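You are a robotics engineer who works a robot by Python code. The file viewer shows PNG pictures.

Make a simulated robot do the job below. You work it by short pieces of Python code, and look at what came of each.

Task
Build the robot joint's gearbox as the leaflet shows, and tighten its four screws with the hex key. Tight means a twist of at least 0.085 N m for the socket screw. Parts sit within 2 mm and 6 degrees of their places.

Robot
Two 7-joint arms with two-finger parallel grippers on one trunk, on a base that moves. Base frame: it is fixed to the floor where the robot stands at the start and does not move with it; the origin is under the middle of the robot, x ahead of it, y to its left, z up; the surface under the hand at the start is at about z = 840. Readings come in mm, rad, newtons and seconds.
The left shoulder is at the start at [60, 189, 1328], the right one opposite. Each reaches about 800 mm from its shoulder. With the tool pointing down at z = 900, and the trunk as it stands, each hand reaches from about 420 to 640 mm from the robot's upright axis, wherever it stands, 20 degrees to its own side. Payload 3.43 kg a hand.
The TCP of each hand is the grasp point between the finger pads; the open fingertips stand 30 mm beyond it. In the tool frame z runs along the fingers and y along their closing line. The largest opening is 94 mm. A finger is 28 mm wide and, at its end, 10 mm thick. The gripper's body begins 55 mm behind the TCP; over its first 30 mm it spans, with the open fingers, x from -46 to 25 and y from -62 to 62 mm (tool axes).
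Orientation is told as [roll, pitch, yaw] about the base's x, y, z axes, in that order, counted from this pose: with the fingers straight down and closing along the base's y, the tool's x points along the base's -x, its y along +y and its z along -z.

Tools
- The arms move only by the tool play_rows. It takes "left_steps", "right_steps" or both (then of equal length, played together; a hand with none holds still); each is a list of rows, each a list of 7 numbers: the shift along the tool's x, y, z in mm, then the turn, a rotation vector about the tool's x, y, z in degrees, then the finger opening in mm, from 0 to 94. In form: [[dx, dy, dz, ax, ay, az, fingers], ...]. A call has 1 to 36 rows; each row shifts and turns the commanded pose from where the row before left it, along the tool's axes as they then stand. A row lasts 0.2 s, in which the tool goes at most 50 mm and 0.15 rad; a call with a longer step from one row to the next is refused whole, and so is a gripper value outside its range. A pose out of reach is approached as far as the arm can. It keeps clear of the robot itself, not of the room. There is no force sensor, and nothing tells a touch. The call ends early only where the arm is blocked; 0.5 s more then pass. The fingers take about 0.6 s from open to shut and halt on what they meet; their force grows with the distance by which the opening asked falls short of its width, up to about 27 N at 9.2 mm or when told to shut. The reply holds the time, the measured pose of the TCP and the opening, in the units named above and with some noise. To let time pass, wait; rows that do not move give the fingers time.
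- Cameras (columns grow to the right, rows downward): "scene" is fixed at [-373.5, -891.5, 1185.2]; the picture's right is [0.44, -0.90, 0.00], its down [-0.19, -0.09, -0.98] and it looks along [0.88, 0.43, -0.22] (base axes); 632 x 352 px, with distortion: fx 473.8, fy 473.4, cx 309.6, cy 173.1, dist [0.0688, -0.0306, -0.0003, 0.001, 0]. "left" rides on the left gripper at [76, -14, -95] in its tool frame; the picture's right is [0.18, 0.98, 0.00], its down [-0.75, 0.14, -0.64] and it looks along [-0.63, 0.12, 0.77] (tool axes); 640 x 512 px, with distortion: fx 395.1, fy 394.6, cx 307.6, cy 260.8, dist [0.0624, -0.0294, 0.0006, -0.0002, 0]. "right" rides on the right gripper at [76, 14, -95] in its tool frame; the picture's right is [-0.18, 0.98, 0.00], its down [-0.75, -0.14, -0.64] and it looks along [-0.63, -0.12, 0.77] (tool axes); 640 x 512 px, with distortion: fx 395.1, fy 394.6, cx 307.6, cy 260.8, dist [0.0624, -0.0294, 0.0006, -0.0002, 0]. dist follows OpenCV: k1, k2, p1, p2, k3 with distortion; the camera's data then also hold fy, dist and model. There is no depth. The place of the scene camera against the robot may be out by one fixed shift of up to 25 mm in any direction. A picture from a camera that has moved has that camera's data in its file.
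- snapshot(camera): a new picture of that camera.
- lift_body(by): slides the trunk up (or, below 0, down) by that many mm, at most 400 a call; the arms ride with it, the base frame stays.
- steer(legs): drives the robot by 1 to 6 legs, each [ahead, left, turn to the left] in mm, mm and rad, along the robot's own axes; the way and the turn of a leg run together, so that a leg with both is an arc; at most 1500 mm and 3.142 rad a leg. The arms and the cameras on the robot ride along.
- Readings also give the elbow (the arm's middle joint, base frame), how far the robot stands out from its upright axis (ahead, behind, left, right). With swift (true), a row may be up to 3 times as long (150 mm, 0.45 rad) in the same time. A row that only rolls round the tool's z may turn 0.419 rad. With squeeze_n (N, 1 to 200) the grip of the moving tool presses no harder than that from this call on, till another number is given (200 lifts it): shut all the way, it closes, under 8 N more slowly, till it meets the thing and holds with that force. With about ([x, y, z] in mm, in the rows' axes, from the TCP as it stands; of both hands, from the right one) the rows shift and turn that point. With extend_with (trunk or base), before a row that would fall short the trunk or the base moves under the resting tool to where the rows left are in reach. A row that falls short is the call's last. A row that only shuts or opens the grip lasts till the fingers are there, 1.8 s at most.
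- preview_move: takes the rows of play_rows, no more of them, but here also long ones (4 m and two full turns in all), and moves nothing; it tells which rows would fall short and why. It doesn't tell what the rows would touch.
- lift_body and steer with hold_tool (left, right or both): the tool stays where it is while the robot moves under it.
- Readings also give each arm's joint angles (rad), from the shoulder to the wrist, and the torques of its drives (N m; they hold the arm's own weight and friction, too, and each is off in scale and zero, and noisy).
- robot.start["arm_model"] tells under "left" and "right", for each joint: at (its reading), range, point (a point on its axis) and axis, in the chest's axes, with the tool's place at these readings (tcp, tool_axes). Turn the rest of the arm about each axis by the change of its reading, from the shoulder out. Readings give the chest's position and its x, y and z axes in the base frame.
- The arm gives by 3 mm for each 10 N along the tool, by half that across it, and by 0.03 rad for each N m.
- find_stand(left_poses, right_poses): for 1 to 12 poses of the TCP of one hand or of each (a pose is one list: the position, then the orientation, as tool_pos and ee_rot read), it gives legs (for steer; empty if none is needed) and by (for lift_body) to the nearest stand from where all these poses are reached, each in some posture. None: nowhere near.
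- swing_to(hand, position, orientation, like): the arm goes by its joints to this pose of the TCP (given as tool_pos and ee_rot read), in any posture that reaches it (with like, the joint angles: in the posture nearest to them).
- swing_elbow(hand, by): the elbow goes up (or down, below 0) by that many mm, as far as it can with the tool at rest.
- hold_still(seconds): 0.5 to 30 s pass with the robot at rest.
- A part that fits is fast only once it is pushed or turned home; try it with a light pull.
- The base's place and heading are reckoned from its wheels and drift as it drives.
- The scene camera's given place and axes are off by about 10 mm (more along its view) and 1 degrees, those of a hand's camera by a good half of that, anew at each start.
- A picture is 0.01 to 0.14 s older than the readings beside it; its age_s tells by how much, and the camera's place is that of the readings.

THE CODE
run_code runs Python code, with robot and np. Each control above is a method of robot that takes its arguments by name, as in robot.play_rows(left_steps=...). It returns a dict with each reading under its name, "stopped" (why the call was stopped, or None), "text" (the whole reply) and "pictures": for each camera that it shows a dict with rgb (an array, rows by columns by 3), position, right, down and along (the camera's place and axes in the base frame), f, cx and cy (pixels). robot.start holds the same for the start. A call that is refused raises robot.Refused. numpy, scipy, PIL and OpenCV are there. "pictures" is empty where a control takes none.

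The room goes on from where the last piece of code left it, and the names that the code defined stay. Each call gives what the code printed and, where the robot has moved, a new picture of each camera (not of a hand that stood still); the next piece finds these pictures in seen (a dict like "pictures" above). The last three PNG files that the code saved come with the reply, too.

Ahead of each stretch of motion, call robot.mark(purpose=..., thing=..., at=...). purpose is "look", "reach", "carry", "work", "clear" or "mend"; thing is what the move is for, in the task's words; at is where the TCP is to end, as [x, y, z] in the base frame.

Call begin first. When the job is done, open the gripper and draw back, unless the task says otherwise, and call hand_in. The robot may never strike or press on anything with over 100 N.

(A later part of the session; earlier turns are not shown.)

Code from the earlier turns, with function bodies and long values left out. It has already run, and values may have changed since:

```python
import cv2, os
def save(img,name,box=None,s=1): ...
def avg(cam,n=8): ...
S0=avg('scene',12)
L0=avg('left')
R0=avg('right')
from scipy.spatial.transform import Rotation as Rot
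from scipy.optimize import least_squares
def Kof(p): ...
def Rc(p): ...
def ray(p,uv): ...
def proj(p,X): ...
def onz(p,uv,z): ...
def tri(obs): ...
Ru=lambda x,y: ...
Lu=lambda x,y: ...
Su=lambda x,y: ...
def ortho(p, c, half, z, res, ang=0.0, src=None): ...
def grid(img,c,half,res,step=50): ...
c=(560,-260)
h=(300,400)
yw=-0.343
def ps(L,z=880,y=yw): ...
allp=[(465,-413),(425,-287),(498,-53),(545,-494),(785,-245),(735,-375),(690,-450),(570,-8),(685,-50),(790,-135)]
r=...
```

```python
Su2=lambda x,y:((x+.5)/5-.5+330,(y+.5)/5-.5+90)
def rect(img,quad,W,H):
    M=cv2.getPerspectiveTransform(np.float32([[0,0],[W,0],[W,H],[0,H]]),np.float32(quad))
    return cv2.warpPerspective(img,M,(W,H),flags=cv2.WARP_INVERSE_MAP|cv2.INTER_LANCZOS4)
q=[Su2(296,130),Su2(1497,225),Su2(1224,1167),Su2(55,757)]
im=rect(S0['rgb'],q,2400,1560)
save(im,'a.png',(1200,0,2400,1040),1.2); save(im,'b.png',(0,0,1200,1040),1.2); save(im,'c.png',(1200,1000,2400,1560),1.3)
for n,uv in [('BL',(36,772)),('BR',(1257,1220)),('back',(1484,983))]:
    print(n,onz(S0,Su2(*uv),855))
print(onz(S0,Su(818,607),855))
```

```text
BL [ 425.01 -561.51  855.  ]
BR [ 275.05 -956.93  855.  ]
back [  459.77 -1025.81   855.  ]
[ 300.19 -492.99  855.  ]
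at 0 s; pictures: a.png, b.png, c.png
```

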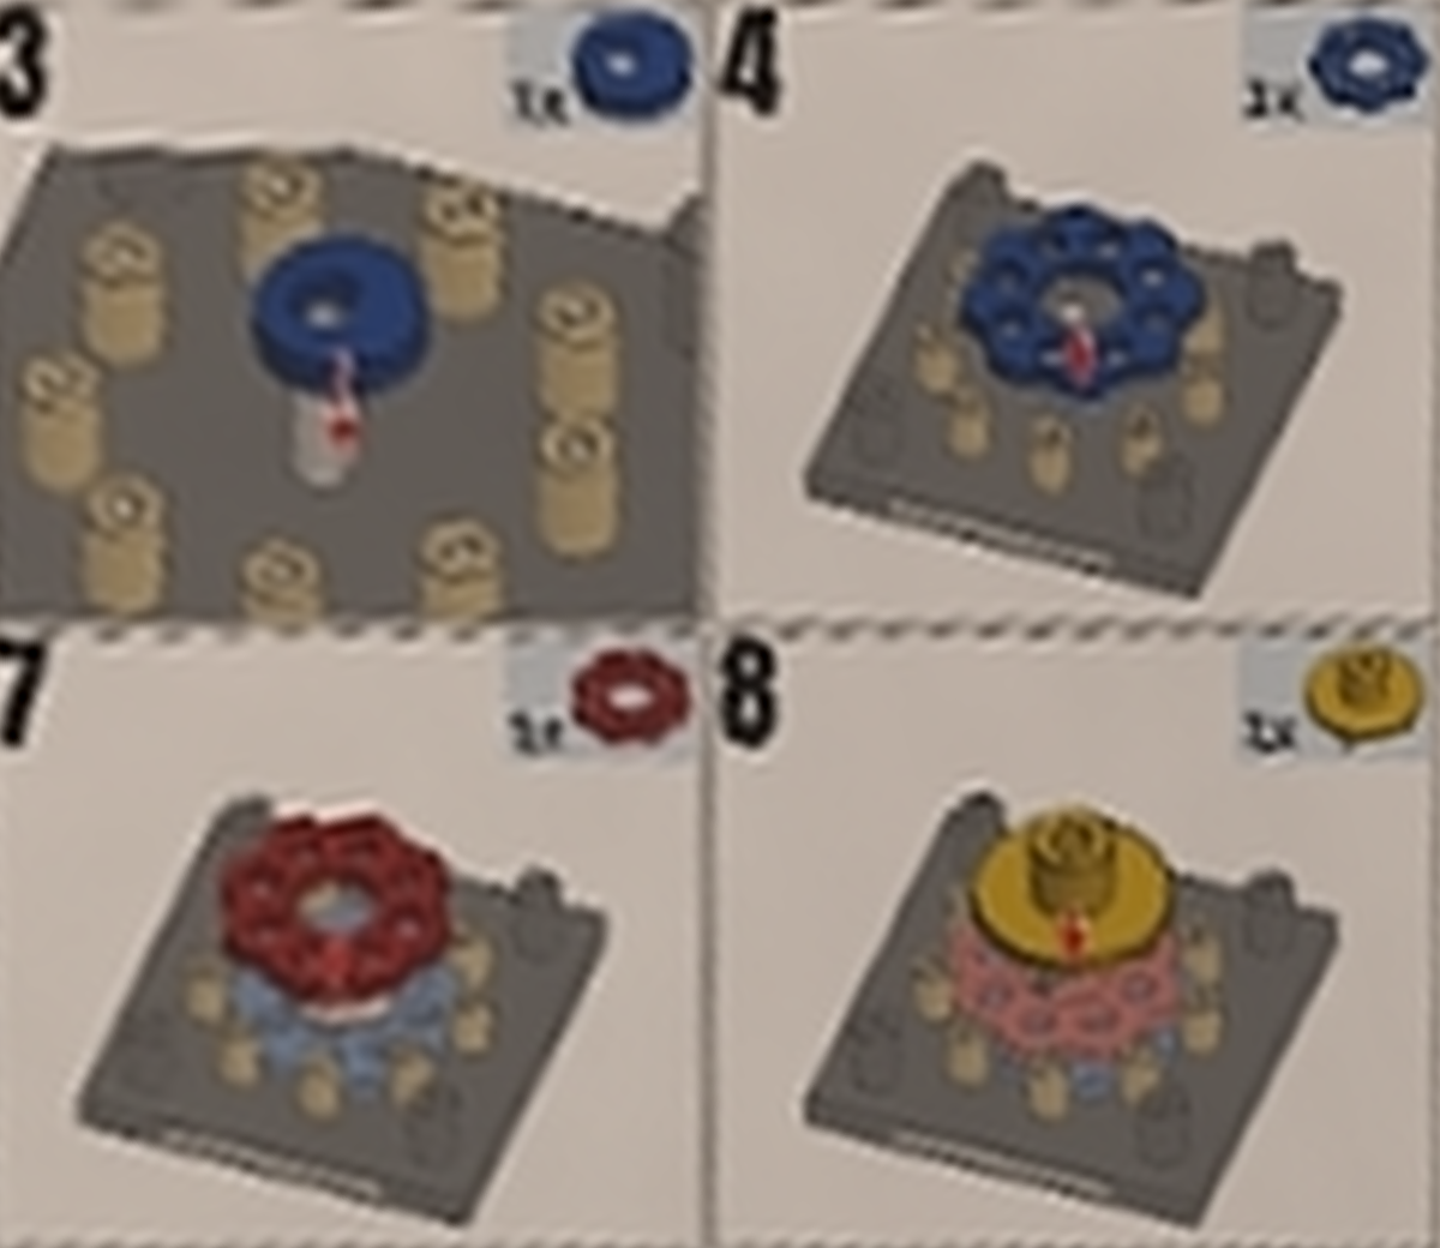

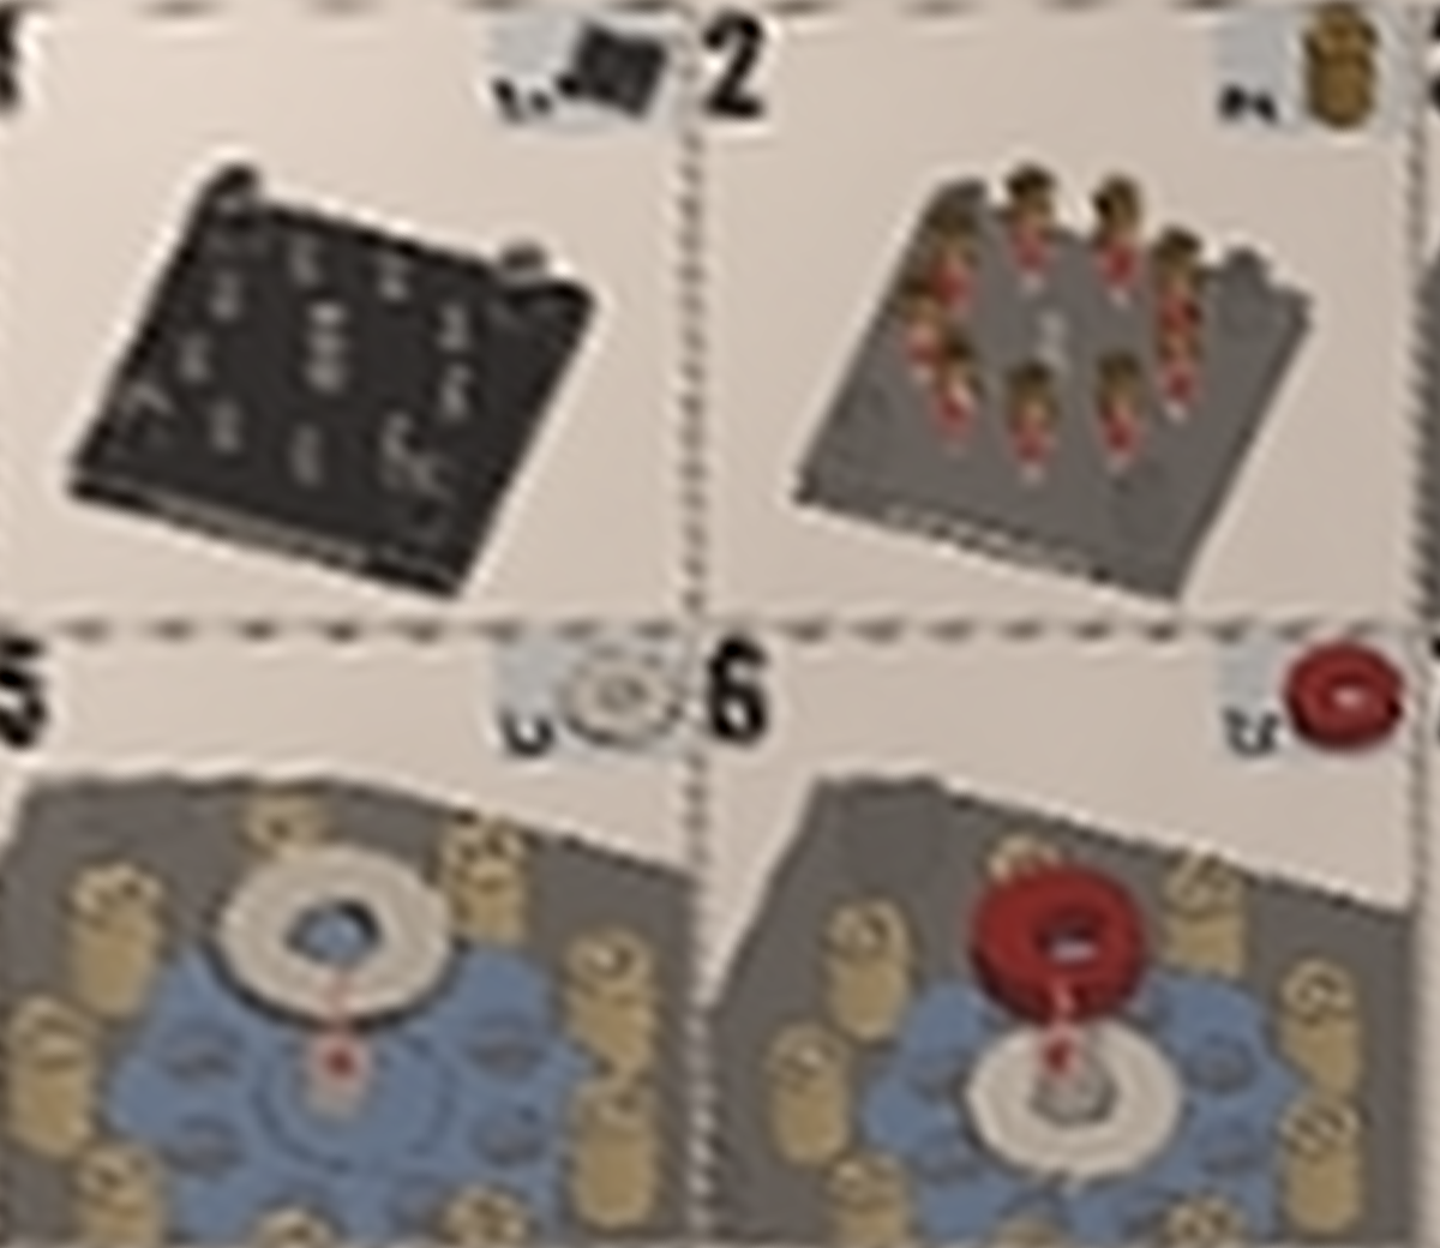

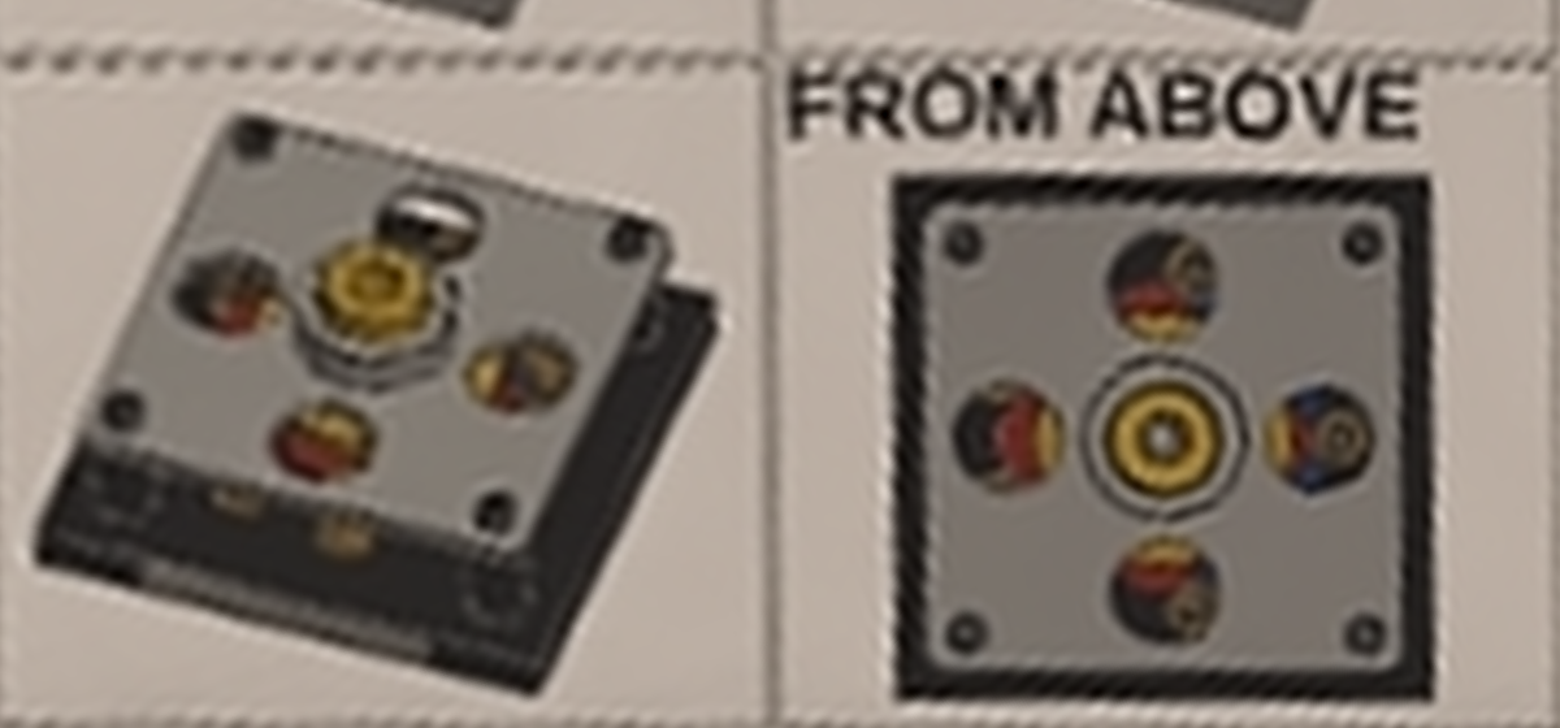

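```python
robot.mark(purpose='reach',thing='first roller (drive to the stand beside the table)',at=[23,-471,1077])
r=robot.steer(legs=[[163.6,-29.6,-1.569]])
print(r['text'])
r=robot.lift_body(by=-60)
print(r['text'])
```

```text
clock: 4.7
left_tool_pos: [17.9, -471.0, 1138.2]
left_ee_rot: [0.001, 0.003, -1.589]
left_gripper_width: 94.0
left_joint angles: [-0.723, 0.522, 0.222, 1.868, 0.0, 0.532, 0.723]
left_joint torques: [1.05, -12.08, -7.24, -3.38, -0.01, 0.01, 0.16]
left_elbow: [131.6, -346.7, 1558.8]
right_tool_pos: [-275.4, -421.1, 1141.0]
right_ee_rot: [0.003, 0.003, -1.587]
right_gripper_width: 94.1
right_joint angles: [0.607, 0.25, 0.401, 2.121, 0.0, 0.374, -0.607]
right_joint torques: [-0.64, -10.46, -5.46, -2.53, -0.19, 0.06, 0.18]
right_elbow: [-199.5, -317.4, 1589.1]
trunk travel left (down, up): [-900.0, 90.0]
robot x, y, heading: [86.0, -125.2, -1.592]
stands out: [401.0, 258.0, 279.0, 420.0]
chest position: [84.9, -128.2, 1327.8]
chest axes: [[-0.0177, -0.9998, -0.0011], [0.9998, -0.0177, 0.0015], [-0.0015, -0.0011, 1.0]]
clock: 6.0
left_tool_pos: [18.7, -470.3, 1078.6]
left_ee_rot: [0.001, 0.003, -1.589]
left_gripper_width: 94.0
left_joint angles: [-0.723, 0.515, 0.227, 1.866, 0.0, 0.534, 0.723]
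left_joint torques: [0.6, -11.3, -7.27, -3.75, -0.06, 0.06, 0.16]
left_elbow: [133.6, -349.5, 1498.0]
right_tool_pos: [-274.0, -421.4, 1082.4]
right_ee_rot: [0.003, 0.003, -1.587]
right_gripper_width: 94.1
right_joint angles: [0.607, 0.25, 0.396, 2.124, 0.0, 0.374, -0.607]
right_joint torques: [-0.53, -9.94, -5.46, -2.89, -0.08, 0.05, 0.17]
right_elbow: [-200.1, -316.9, 1528.9]
trunk travel left (down, up): [-840.0, 150.0]
robot x, y, heading: [86.0, -125.2, -1.592]
stands out: [400.0, 258.0, 280.0, 419.0]
chest position: [86.5, -128.0, 1267.1]
chest axes: [[-0.0176, -0.9998, -0.0007], [0.9998, -0.0176, 0.001], [-0.001, -0.0007, 1.0]]
at 6 s; pictures: scene, right, left
```

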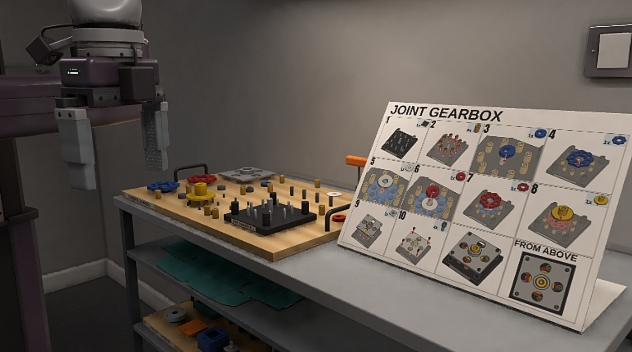

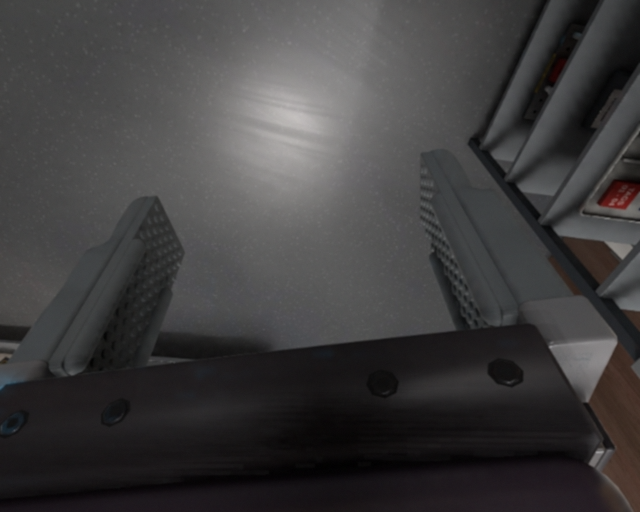

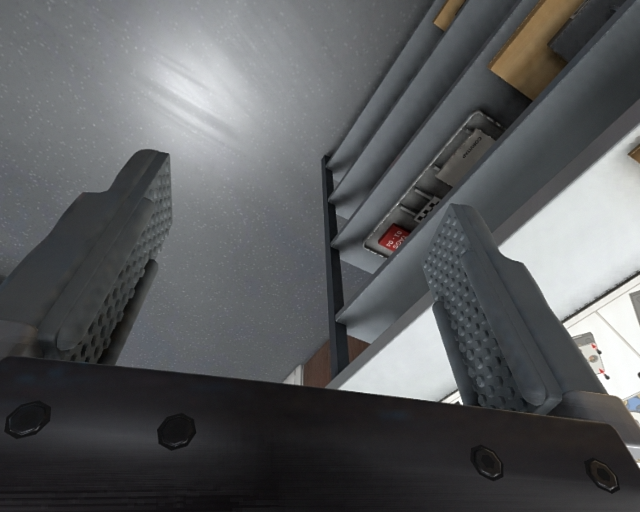

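```python
import pickle,time
D0=np.diag([-1.,1,-1])
def Rtool(rpy): return Rot.from_euler('xyz',rpy).as_matrix()@D0
def Ryaw(deg): return Rtool([0,0,np.radians(deg)])
def rpy_of(R): return Rot.from_matrix(R@D0).as_euler('xyz')
class St: pass
st=St(); st.p=np.array(r['left_tool_pos'],float); st.R=Rtool(r['left_ee_rot']); st.g=94.; st.r=r
LOG=[]
def rows_to(poses):
    p,R=st.p.copy(),st.R.copy(); rows=[]
    for P_,R_,g in poses:
        d=R.T@(P_-p); a=np.degrees(Rot.from_matrix(R.T@R_).as_rotvec())
        rows.append([float(v) for v in (*d,*a,g)]); p,R=P_,R_
    return rows
def play(poses,quiet=False,**kw):
    rows=rows_to(poses)
    r=robot.play_rows(left_steps=rows,**kw)
    st.p,st.R,st.g=np.array(poses[-1][0],float),poses[-1][1].copy(),poses[-1][2]; st.r=r
    LOG.append(dict(cmd=(st.p.copy(),st.R.copy(),st.g),r={k:v for k,v in r.items() if k!='pictures'}))
    if not quiet or r['stopped']:
        print('t',r['clock'],'cmd',st.p,np.degrees(rpy_of(st.R)),'meas',r['left_tool_pos'],np.degrees(r['left_ee_rot']),'w',r['left_gripper_width'],'STOP' if r['stopped'] else '',r['stopped'] or '')
    return r
def seg(way,vmax=42.,wmax=7.8,rnd=25.,nmin=2,ease=True):
    """way: list of (pos,R,g); a rounded polyline from the commanded pose, eased at both ends"""
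    pts=[(st.p,st.R,st.g)]+[(np.array(w[0],float),w[1],float(w[2])) for w in way]
    base=pts[0][1]
    vec=[];prev=np.zeros(3);Rp=base
    for P_,R_,g in pts:
        prev=prev+Rot.from_matrix(R_@Rp.T).as_rotvec(degrees=True);Rp=R_
        vec.append(np.r_[P_,prev,g])
    vec=np.array(vec); dense=[vec[0]]
    for i in range(1,len(vec)):
        a,b=vec[i-1],vec[i]
        if i<len(vec)-1:
            c=vec[i+1]; l1=np.linalg.norm(b[:3]-a[:3])+1e-9; l2=np.linalg.norm(c[:3]-b[:3])+1e-9
            q0=b+(a-b)*min(.5,rnd/l1); q1=b+(c-b)*min(.5,rnd/l2)
            s0=dense[-1]
            dense+= [s0+(q0-s0)*t for t in np.linspace(0,1,30)[1:]]
            dense+= [(1-t)**2*q0+2*t*(1-t)*b+t*t*q1 for t in np.linspace(0,1,20)[1:]]
        else:
            s0=dense[-1]; dense+=[s0+(b-s0)*t for t in np.linspace(0,1,30)[1:]]
    dense=np.array(dense); dd=np.diff(dense,axis=0)
    cost=np.maximum(np.linalg.norm(dd[:,:3],axis=1)/vmax,np.linalg.norm(dd[:,3:6],axis=1)/wmax)+1e-9
    s=np.r_[0,np.cumsum(cost)]; T=s[-1]
    n=max(nmin,int(np.ceil(T+(2 if ease else 0))))
    w=np.ones(n)
    if ease and n>=4: w[0]=.5;w[-1]=.3;w[-2]=.7
    elif ease and n>=2: w[-1]=.5
    t=np.cumsum(w)/w.sum()*T
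    out=[]
    for ti in t:
        v=np.array([np.interp(ti,s,dense[:,k]) for k in range(7)])
        out.append((v[:3],Rot.from_rotvec(v[3:6],degrees=True).as_matrix()@base,float(np.clip(v[6],0,94))))
    out[-1]=(pts[-1][0],pts[-1][1],pts[-1][2])
    return out
def go(way,quiet=False,kw={},**k):
    o=seg(way,**k)
    while len(o)>36: play(o[:36],quiet=True,**kw); o=o[36:]
    return play(o,quiet=quiet,**kw)
V=[]
def view(tag='',n=4):
    p=avg('left',n); p['tag']=tag; p['cmd']=(st.p.copy(),st.R.copy()); p['r']={k:v for k,v in st.r.items() if k!='pictures'}
    V.append(p); return p
p=view('stand')
print(p['position'],st.p+st.R@[76,-14,-95])
robot.mark(purpose='reach',thing='first roller',at=[425,-287,885])
r=go([((370,-440,1020),Ryaw(-30),94)])
p=view('in1'); print(r['text']); print(p['position'],st.p+st.R@[76,-14,-95], r['pictures']['left']['position'] if r['pictures'] else None)
save(p['rgb'],'a.png',None,2)
```

```text
[   4.8 -395.1 1173.7] [   5.99 -394.34 1173.81]
t 8.9 cmd [ 370. -440. 1020.] [  0.   0. -30.] meas [370.7, -441.0, 1020.1] [  0.     0.23 -29.68] w 94.0  
clock: 8.9
left_tool_pos: [370.7, -441.0, 1020.1]
left_ee_rot: [0.0, 0.004, -0.518]
left_gripper_width: 94.0
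left_joint angles: [0.387, 0.398, 0.468, 2.173, 0.035, 0.105, 0.648]
left_joint torques: [0.4, -8.93, -6.08, -1.62, -0.13, 0.06, 0.21]
left_elbow: [348.9, -382.6, 1490.6]
right_tool_pos: [-273.9, -422.4, 1081.7]
right_ee_rot: [0.003, 0.003, -1.587]
right_gripper_width: 94.1
right_joint angles: [0.607, 0.251, 0.396, 2.122, 0.0, 0.374, -0.607]
right_joint torques: [-0.22, -10.09, -5.56, -2.91, -0.12, 0.1, 0.15]
right_elbow: [-198.1, -312.0, 1526.6]
left joints allow a turn about the tool's z of: [3.665, -4.363]
trunk travel left (down, up): [-840.0, 150.0]
robot x, y, heading: [86.0, -125.2, -1.592]
stands out: [370.0, 258.0, 338.0, 418.0]
chest position: [86.8, -128.9, 1267.1]
chest axes: [[-0.0176, -0.9998, -0.0011], [0.9998, -0.0176, 0.0002], [-0.0002, -0.0011, 1.0]]
[ 296.8 -414.7 1113.8] [ 297.18 -414.12 1115.  ] None
at 9 s; pictures: scene, left, a.png
```

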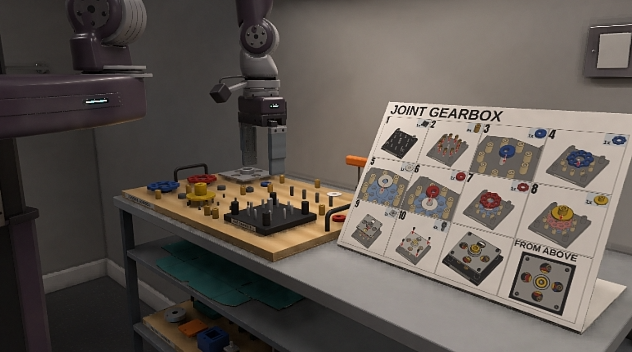

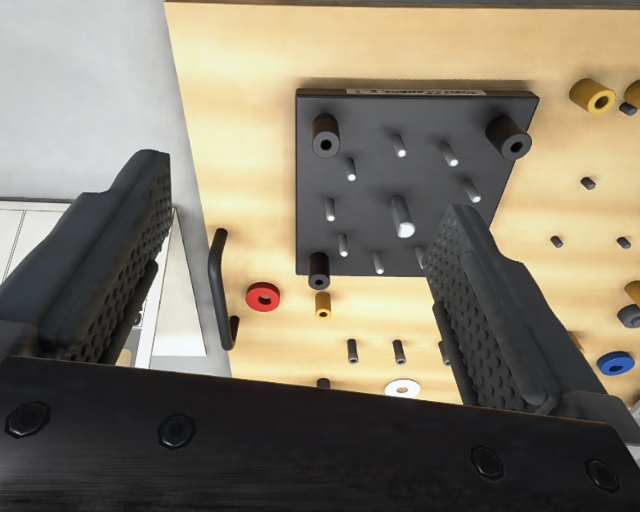

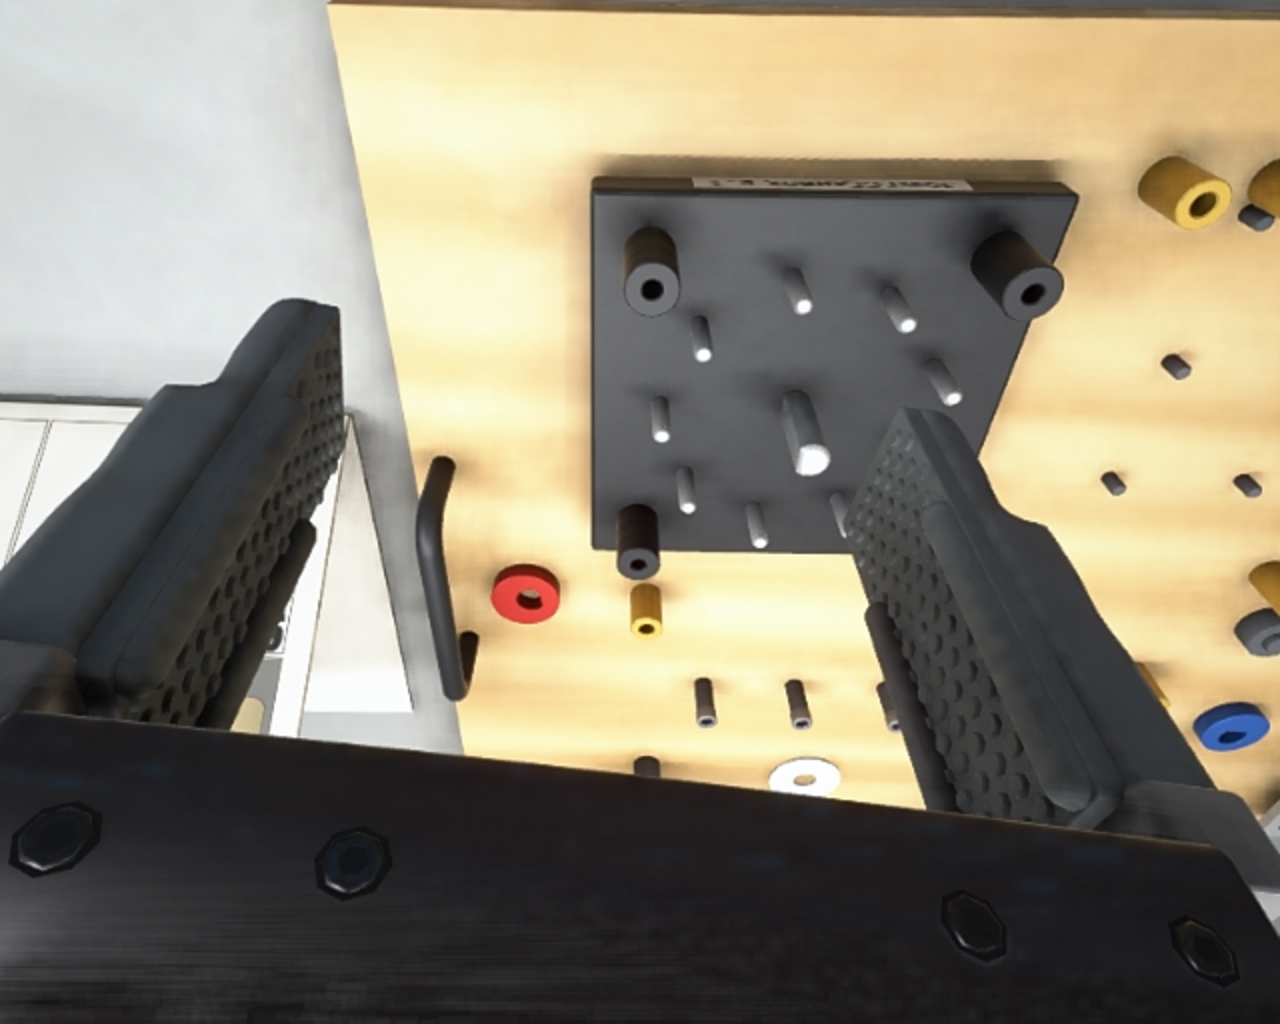

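```python
r=go([((412,-385,945),Ryaw(-40),94)])
p=view('in2'); print(p['position'],st.p+st.R@[76,-14,-95], r['left_joint angles'])
save(p['rgb'],'a.png',None,2)
```

```text
t 10.5 cmd [ 412. -385.  945.] [  0.   0. -40.] meas [411.8, -386.0, 945.1] [  0.     0.11 -39.88] w 94.0  
[ 343.3 -346.2 1039.8] [ 344.78 -346.87 1040.  ] [0.63, 0.607, 0.623, 2.089, -0.007, -0.18, 0.269]
at 10 s; pictures: scene, left, a.png
```

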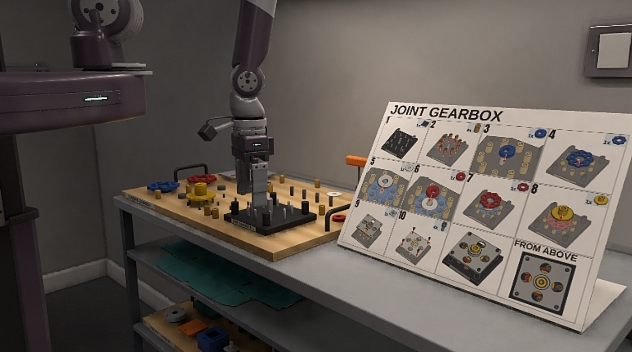

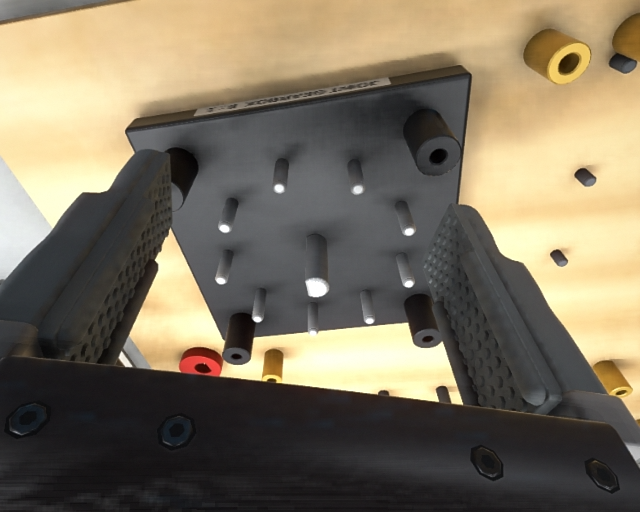

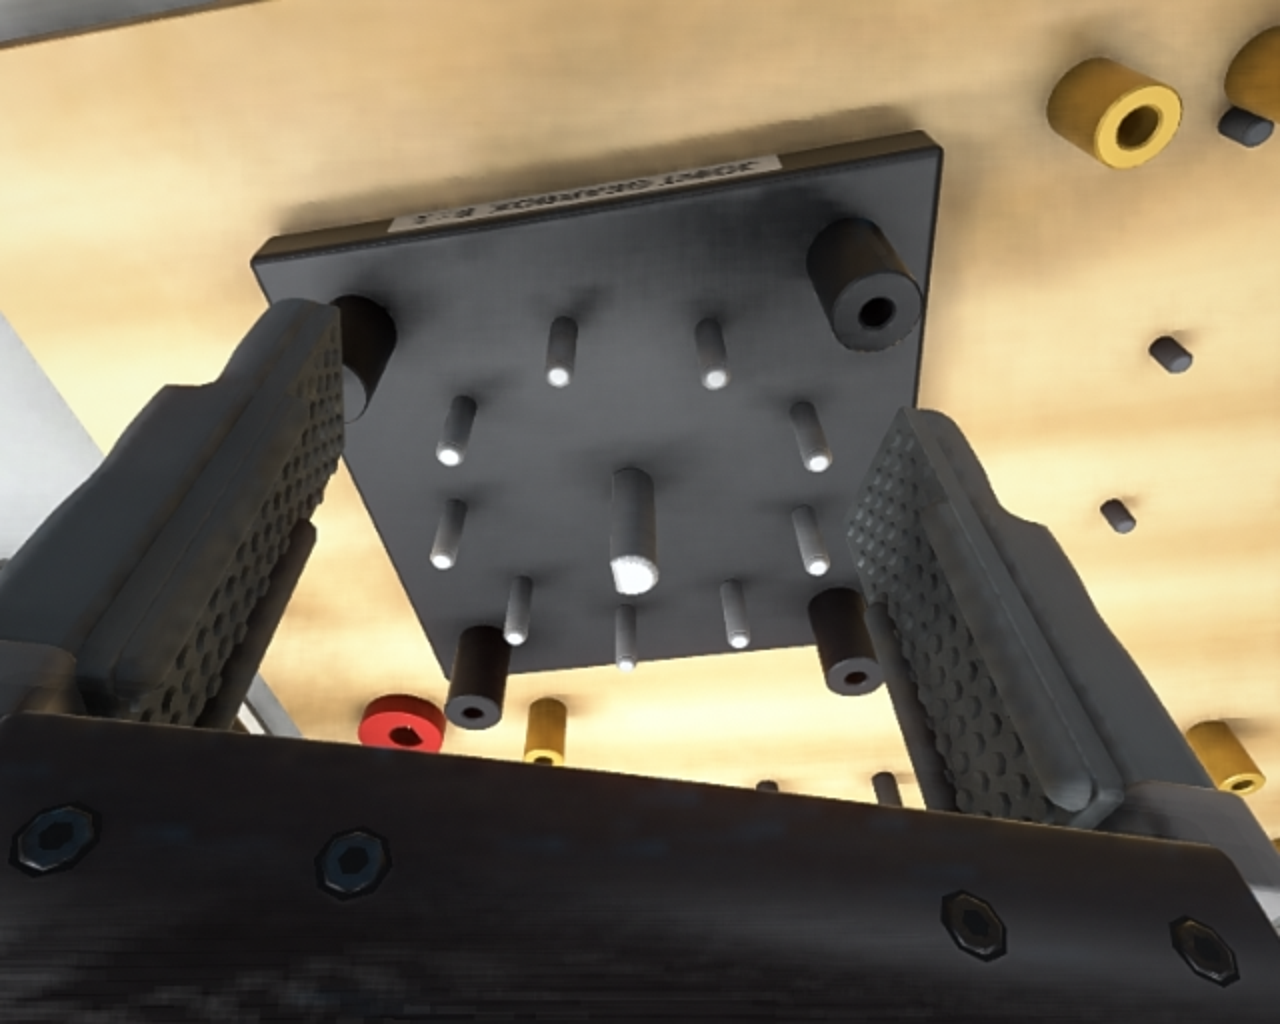

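```python
def tiles(items,name,size=400,cols=4):
    ims=[]
    for img,uv,half in items:
        s=size/(2*half)
        M=np.array([[1/s,0,uv[0]-half+.5/s],[0,1/s,uv[1]-half+.5/s]])
        t=cv2.warpAffine(img,M,(size,size),flags=cv2.WARP_INVERSE_MAP|cv2.INTER_CUBIC)
        ims.append(t)
    while len(ims)%cols: ims.append(np.zeros_like(ims[0]))
    save(np.vstack([np.hstack(ims[i:i+cols]) for i in range(0,len(ims),cols)]),name)
def gam(img,g=.6): return (255*(img/255.)**g).astype(np.uint8)
a=V[1]['rgb'];b=V[2]['rgb']
tiles([(b,(280,178),25),(b,(316,270),35),(b,(558,55),40),(gam(b),(432,142),40),(a,(403,218),25),(a,(262,297),25),(a,(352,350),20),(a,(616,363),25),(gam(b),(155,190),50),(gam(b),(450,240),50),(b,(200,362),25),(a,(402,388),25)],'a.png')
```

```text
at 10 s; pictures: a.png
```

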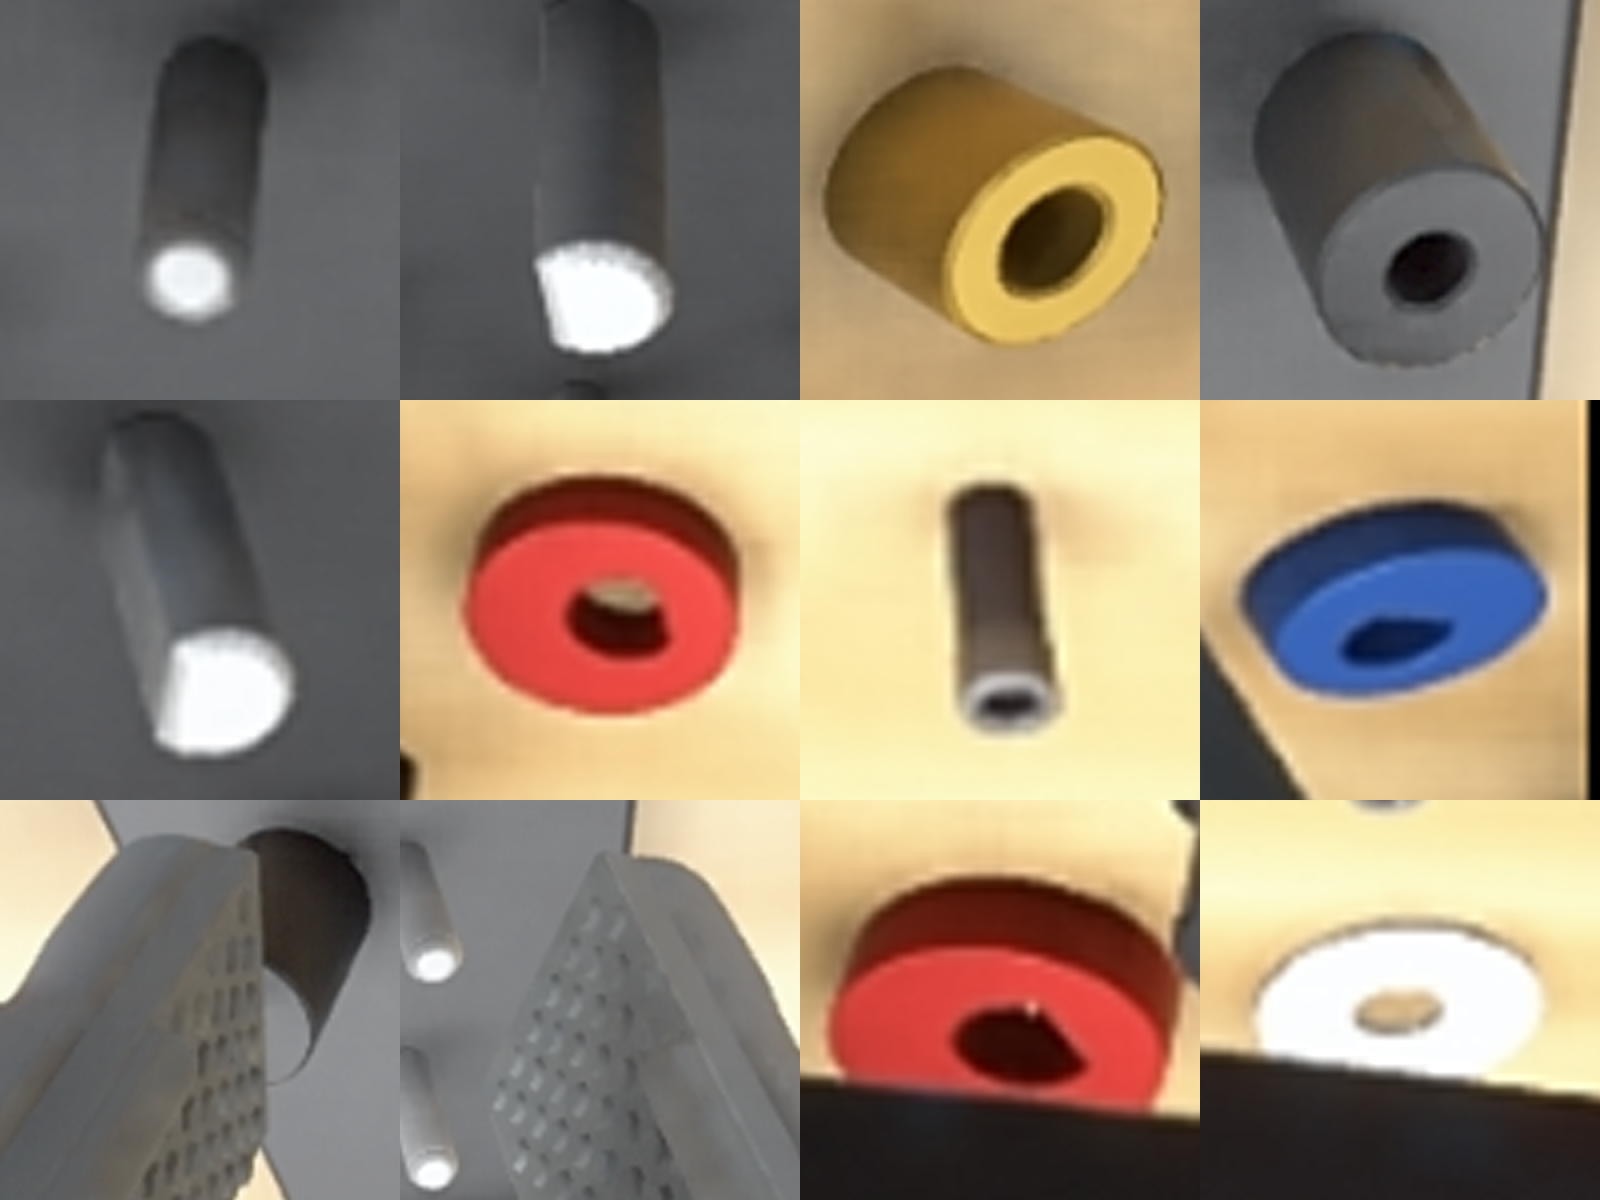

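```python
h2=lambda x,y:((x+.5)/2-.5,(y+.5)/2-.5)
pairs={'p0':((660,434),(442,560)),'p40':((686,506),(515,638)),'p80':((759,540),(626,664)),'p200':((952,396),(818,462)),'p240':((907,323),(715,378)),'p280':((803,305),(558,376)),'p320':((703,353),(449,455)),
'post225':((1032,292),(877,312)),'post45':((637,565),(473,712)),'c_fr':((593,193),(251,264)),'c_fl':((1078,196),(943,150)),'c_br':((593,548),(448,680)),'c_fl_low':((1062,181),(922,129)),'c_fr_low':((595,177),(272,237)),'rollA':((1205,202),(1138,125)),'rollR':((646,627),(544,760)),'peg':((1181,371),(1179,360))}
T0={}
for k,(a,b) in pairs.items():
    X,e=tri([(V[1],h2(*a)),(V[2],h2(*b))]);T0[k]=X;print(k,X,e)
for k,uv in dict(Ltip_near=(338,307),Ltip_far=(342,447),Rtip_near=(903,408),Rtip_far=(844,530)).items():
    p=V[2]; R=p['cmd'][1]; d=R.T@ray(p,h2(*uv)); o=np.array([76,-14,-95.]); print(k,o+d*(30-o[2])/d[2])
for p in V: print(p['cmd'][1].T@Rc(p)*100, p['cmd'][1].T@(p['position']-p['cmd'][0]))
```

```text
p0 [ 436.81 -447.58  896.85] [array([0.2, 0.6]), array([-0.4, -0.8])]
p40 [ 468.61 -447.7   897.15] [array([0.3, 0.8]), array([-0.6, -1. ])]
p80 [ 492.35 -426.99  897.31] [array([0.4, 0.7]), array([-0.6, -0.9])]
p200 [ 453.83 -357.33  896.63] [array([0.3, 0.8]), array([-0.6, -1.1])]
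p240 [ 423.51 -368.17  897.11] [array([0.1, 0.5]), array([-0.3, -0.7])]
p280 [ 407.47 -395.69  897.45] [array([0. , 0.3]), array([-0.1, -0.4])]
p320 [ 412.42 -426.73  897.66] [array([0. , 0.1]), array([-0.1, -0.1])]
post225 [ 423.43 -335.72  901.04] [array([0.1, 0.6]), array([-0.3, -0.9])]
post45 [ 484.01 -471.17  902.91] [array([0.1, 0.2]), array([-0.1, -0.2])]
c_fr [ 363.81 -444.55  877.36] [array([-0. , -0.4]), array([0.2, 0.5])]
c_fl [ 414.22 -312.24  871.45] [array([-0. ,  0.2]), array([-0. , -0.3])]
c_br [ 492.77 -491.88  876.97] [array([0.2, 0.5]), array([-0.3, -0.6])]
c_fl_low [ 411.79 -313.3   863.22] [array([ 0. , -0.1]), array([0. , 0.2])]
c_fr_low [ 363.38 -444.03  864.15] [array([-0. , -0.6]), array([0.2, 0.7])]
rollA [ 424.31 -282.17  879.24] [array([-0. ,  0.3]), array([-0. , -0.4])]
rollR [ 538.21 -484.2   882.52] [array([0.3, 0.6]), array([-0.5, -0.7])]
peg [ 493.07 -274.15  864.06] [array([0.4, 0.5]), array([-0.7, -0.6])]
Ltip_near [ 10.64 -48.68  30.  ]
Ltip_far [-18.07 -49.05  30.  ]
Rtip_near [ 9.73 51.93 30.  ]
Rtip_far [-20.07  52.24  30.  ]
[[ 18.56 -75.23 -63.21]
 [ 98.26  14.28  11.86]
 [  0.1  -64.31  76.58]] [ 75.22 -15.17 -94.89]
[[ 18.84 -75.6  -62.68]
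 [ 98.21  14.42  12.12]
 [ -0.12 -63.84  76.97]] [ 76.04 -14.69 -93.8 ]
[[ 18.55 -75.38 -63.04]
 [ 98.27  14.21  11.91]
 [ -0.02 -64.16  76.7 ]] [ 77.57 -14.44 -94.8 ]
at 10 s; pictures: none, as the robot has not moved
```

```python
from scipy.ndimage import map_coordinates, gaussian_filter
print(seen['left']['position'], robot.snapshot(camera='right')['pictures']['right']['position'])
# nominal mount (tool -> camera), from the start picture
ax=np.array([[0.185,0.9827,0.0],[-0.7542,0.1420,-0.6411],[-0.6300,0.1186,0.7675]]).T
U,_,Vt=np.linalg.svd(ax); RM=U@Vt; TM=np.array([76,-14,-95.])
def tool_of(p):
    R=Rc(p)@RM.T; return p['position']-R@TM,R
def mkcam(p,pos,R):
    q={k:p[k] for k in ('f','fy','cx','cy','dist','rgb','f32') if k in p}
    q.update(position=np.array(pos),right=R[:,0],down=R[:,1],along=R[:,2],R=R); return q
def Rc(p):
    if 'R' in p: return p['R']
    R=np.array([p['right'],p['down'],p['along']]).T
    U,_,Vt=np.linalg.svd(R); return U@Vt
HE=np.array([-1.1,-.6,8.4,0,0,0.])   # shift (tool axes, mm), turn (tool axes, deg)
def mount(he=None):
    he=HE if he is None else he
    return TM+he[:3],Rot.from_rotvec(he[3:6],degrees=True).as_matrix()@RM
def cam_from_tool(p,P_,R_,he=None):
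    t,Rm=mount(he); return mkcam(p,P_+R_@t,R_@Rm)
def cam(p,he=None,d=None):
    P_,R_=tool_of(p)
    if d is not None: P_=P_+d[:3]; R_=Rot.from_rotvec(d[3:6],degrees=True).as_matrix()@R_
    return cam_from_tool(p,P_,R_,he)
def circ(c,r,n=24,a0=0,a1=360):
    a=np.radians(np.linspace(a0,a1,n,endpoint=(a1-a0)<360))
    return np.c_[c[0]+r*np.cos(a),c[1]+r*np.sin(a),np.full(n,c[2])],np.c_[-np.sin(a),np.cos(a),np.zeros(n)]
def line(a,b,n=12):
    a,b=np.array(a,float),np.array(b,float); t=np.linspace(0,1,n)[:,None]
    return a+(b-a)*t,np.tile((b-a)/np.linalg.norm(b-a),(n,1))
def edges(c,X,T,k=3.,sign=0,w=None,sig=3.):
    """strongest edge along the picture's normal; normal = outward of a ccw curve"""
    uv=proj(c,X); t=proj(c,X+T*.05)-uv; t/=np.linalg.norm(t,axis=1,keepdims=True)
    n=np.c_[-t[:,1],t[:,0]]
    s=np.arange(-k-1,k+1.01,.25); img=c['f32']; prof=0
    for o in (-.7,0,.7):
        pts=uv[:,None,:]+n[:,None,:]*s[None,:,None]+o*t[:,None,:]
        prof=prof+np.stack([map_coordinates(img[...,j],[pts[...,1],pts[...,0]],order=1,mode='nearest') for j in range(3)],-1)/3
    g=(prof[:,4:]-prof[:,:-4]); ss=s[2:-2]
    if sign==0: m=np.linalg.norm(g,axis=2)/1.73
    else: m=sign*(g@(np.ones(3)/3 if w is None else np.array(w,float)))
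    m=np.maximum(m,0); i=np.argmax(m*np.exp(-.5*(ss/(sig*k/3*1.5))**2),axis=1); N=np.arange(len(X))
    ok=(i>1)&(i<len(ss)-2); pk=m[N,i]
    win=np.abs(ss[None]-ss[i][:,None])<=1.26
    ww=np.maximum(m-.5*pk[:,None],0)*win; off=(ww*ss).sum(1)/(ww.sum(1)+1e-9)
    ok&=(uv[:,0]>4)&(uv[:,0]<635)&(uv[:,1]>4)&(uv[:,1]<507)
    return uv+n*off[:,None],n,pk*ok
def hand_mask(p,g):
    c=cam_from_tool(p,np.zeros(3),np.eye(3)); m=np.zeros((512,640),np.uint8)
    for sgn in (-1,1):
        for (z0,z1,th,wd) in ((-40,30.5,11.5,15.2),(-40,11,20,16.5)):
            B=np.array([[x,sgn*(g/2+y),z] for x in(-wd,wd) for y in(-1,th) for z in(z0,z1)])
            cv2.fillConvexPoly(m,cv2.convexHull(np.round(proj(c,B)).astype(np.int32)),1)
    cv2.fillPoly(m,[np.array([[0,350],[320,384],[640,416],[640,512],[0,512]],np.int32)],1)
    return cv2.dilate(m,np.ones((5,5),np.uint8))
def free(p,uv):
    if 'mask' not in p: p['mask']=hand_mask(p,p['r']['left_gripper_width'])
    u=np.clip(np.round(uv).astype(int),0,[639,511]); return p['mask'][u[:,1],u[:,0]]==0
def overlay(c,curves,box=None,s=3,g=1.,pts=None):
    box=box or (0,0,640,512)
    M=np.array([[1/s,0,box[0]],[0,1/s,box[1]]])
    im=cv2.warpAffine(gam(c['rgb'],g),M,(int((box[2]-box[0])*s),int((box[3]-box[1])*s)),flags=cv2.WARP_INVERSE_MAP|cv2.INTER_CUBIC)
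    for j,X in enumerate(curves):
        col=(0,255,0)
        if isinstance(X,tuple): X,col=X
        for u in (proj(c,np.atleast_2d(X))-box[:2])*s:
            if abs(u).max()<1e4: cv2.circle(im,(int(u[0]*16),int(u[1]*16)),14,col,-1,cv2.LINE_AA,4)
    if pts is not None:
        for u in (pts-box[:2])*s: cv2.circle(im,(int(u[0]*16),int(u[1]*16)),14,(255,0,255),-1,cv2.LINE_AA,4)
    return im
# base model: cx,cy,z(plate top),angle of plate +X, pin R, pin h, post half, post h, half size, post r, pin top r
def base_curves(B,pins=range(9),posts=True):
    c=np.array(B[:3]); a=np.radians(B[3]); ex=np.array([np.cos(a),np.sin(a),0]); ey=np.array([-np.sin(a),np.cos(a),0]); ez=np.array([0,0,1.])
    out=[]
    for i in pins:
        t=np.radians(40*i); out.append(('pin',*circ(c+B[4]*(np.cos(t)*ex+np.sin(t)*ey)+B[5]*ez,B[10],12)))
    if posts:
      for sx,sy in((1,1),(-1,1),(-1,-1),(1,-1)):
        q=c+B[6]*(sx*ex+sy*ey)+B[7]*ez
        out.append(('post',*circ(q,B[9],24))); out.append(('hole',*circ(q,B[11],12)))
    h=B[8]
    for d,e in((ex,ey),(ey,-ex),(-ex,-ey),(-ey,ex)):
        out.append(('edge',*line(c+h*d-(h-6)*e,c+h*d+(h-6)*e,24)))
    return out
for k,(a,b) in pairs.items():
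    X,e=tri([(cam(V[1]),h2(*a)),(cam(V[2]),h2(*b))]);T0[k]=X
P_=np.array([T0[k] for k in('p0','p40','p80','p200','p240','p280','p320')]); an=np.radians([0,40,80,200,240,280,320])
f=least_squares(lambda x:np.r_[x[0]+x[3]*np.cos(an+x[2])-P_[:,0],x[1]+x[3]*np.sin(an+x[2])-P_[:,1]],[450,-400,-1.9,46]); print(f.x,np.degrees(f.x[2]),f.fun,P_[:,2].mean())
print({k:v for k,v in T0.items() if k[1] not in '0123456789'})
```

```text
[ 343.3 -346.2 1039.8] [-257.4 -346.4 1177.1]
[ 453.32 -404.96   -1.93   46.29] -110.48715142546817 [-0.06 -0.18  0.53 -0.46 -0.   -0.06  0.23  0.26  0.12 -0.41 -0.21  0.04  0.22 -0.02] 889.0477102279871
{'post225': array([ 423.77, -336.92,  893.  ]), 'post45': array([ 484.33, -472.15,  894.74]), 'c_fr': array([ 364.29, -445.53,  869.31]), 'c_fl': array([ 414.49, -313.54,  863.66]), 'c_br': array([ 493.08, -492.83,  868.85]), 'c_fl_low': array([ 412.06, -314.6 ,  855.47]), 'c_fr_low': array([ 363.85, -445.02,  856.13]), 'rollA': array([ 424.48, -283.63,  871.56]), 'rollR': array([ 538.48, -485.18,  874.36]), 'peg': array([ 493.48, -275.34,  855.81])}
at 10 s; pictures: none, as the robot has not moved
```

```python
B=np.array([453.3,-405,866,-110.5,46.2,23,52.3,28,70,8,1.8,3.0])
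def base_pts(B,**k):
    cs=base_curves(B,**k)
    return np.vstack([c[1] for c in cs]),np.vstack([c[2] for c in cs]),np.concatenate([[c[0]]*len(c[1]) for c in cs])
def obs_base(p,B,k=3.):
    c=cam(p,d=p.get('d')); X,T,kind=base_pts(B)
    q,n,s=edges(c,X,T,k); ok=free(p,proj(c,X))&(s>np.where(kind=='pin',15,4))
    # plate edges: only those whose side face is turned away
    out=np.c_[T[:,1],-T[:,0]]; away=((X[:,:2]-c['position'][:2])*out).sum(1)>5
    ok&=(kind!='edge')|away
    if 'keep' in p: ok&=p['keep'](X,kind)
    p['ob']=(np.where(ok)[0],q[ok],n[ok])
TIP=[((14,-47,30),h2(338,307)),((-14,-47,30),h2(342,447)),((14,47,30),h2(903,408)),((-14,47,30),h2(844,530))]
def ba(views,B,he,sp=.4,sr=.12,verbose=True):
    nv=len(views)
    def res(x):
        B_,h_=x[:12],x[12:18]; X,_,_=base_pts(B_); o=[]
        for i,p in enumerate(views):
            d=x[18+6*i:24+6*i]; c=cam(p,h_,d); idx,q,n=p['ob']
            e=((proj(c,X[idx])-q)*n).sum(1); e=np.sign(e)*np.sqrt(2*.09*(np.sqrt(1+e*e/.09)-1))
            o+=[e/.4,d[:3]/sp,d[3:]/sr]
        c=cam_from_tool(views[0],np.zeros(3),np.eye(3),h_)
        o.append(np.concatenate([(proj(c,np.array(a,float))-b)/1.5 for a,b in TIP]))
        o+=[h_[:3]/6,h_[3:]/.7]
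        return np.concatenate(o)
    x0=np.r_[B,he,np.concatenate([p.get('d',np.zeros(6)) for p in views])]
    f=least_squares(res,x0,x_scale=1.0,method='lm')
    for i,p in enumerate(views): p['d']=f.x[18+6*i:24+6*i]
    if verbose:
        sd=np.sqrt(np.diag(np.linalg.inv(f.jac.T@f.jac)))
        print('B',f.x[:12],'\n +-',sd[:12],'\nHE',f.x[12:18],'+-',sd[12:18],'rms',np.sqrt(np.mean(f.fun**2))*.4)
        for p in views: print('  ',p['tag'],p['d'],len(p['ob'][0]))
    return f.x[:12],f.x[12:18]
for it,k in enumerate((5,4,3,2)):
    for p in V[1:3]: obs_base(p,B,k)
    B,HE=ba(V[1:3],B,HE,verbose=it==3)
for p,n in zip(V[1:3],'ab'):
    save(overlay(cam(p,d=p['d']),[base_pts(B)[0]],(110,50,560,380),3.4,.7,p['ob'][1]),n+'.png')
```

```text
B [ 452.01 -403.92  870.82 -109.49   45.76   21.57   51.77   26.88   69.35    7.69    2.08    2.85] 
 +- [0.83 0.5  1.23 0.27 0.24 0.17 0.27 0.19 0.37 0.05 0.02 0.04] 
HE [-0.09 -0.64  8.78  0.3  -0.49 -0.68] +- [0.48 0.54 0.65 0.09 0.09 0.27] rms 0.2990382825955339
   in1 [-0.09  0.44  0.35  0.06 -0.08  0.02] 236
   in2 [ 0.09 -0.44 -0.35 -0.06  0.08  0.02] 249
at 10 s; pictures: a.png, b.png
```

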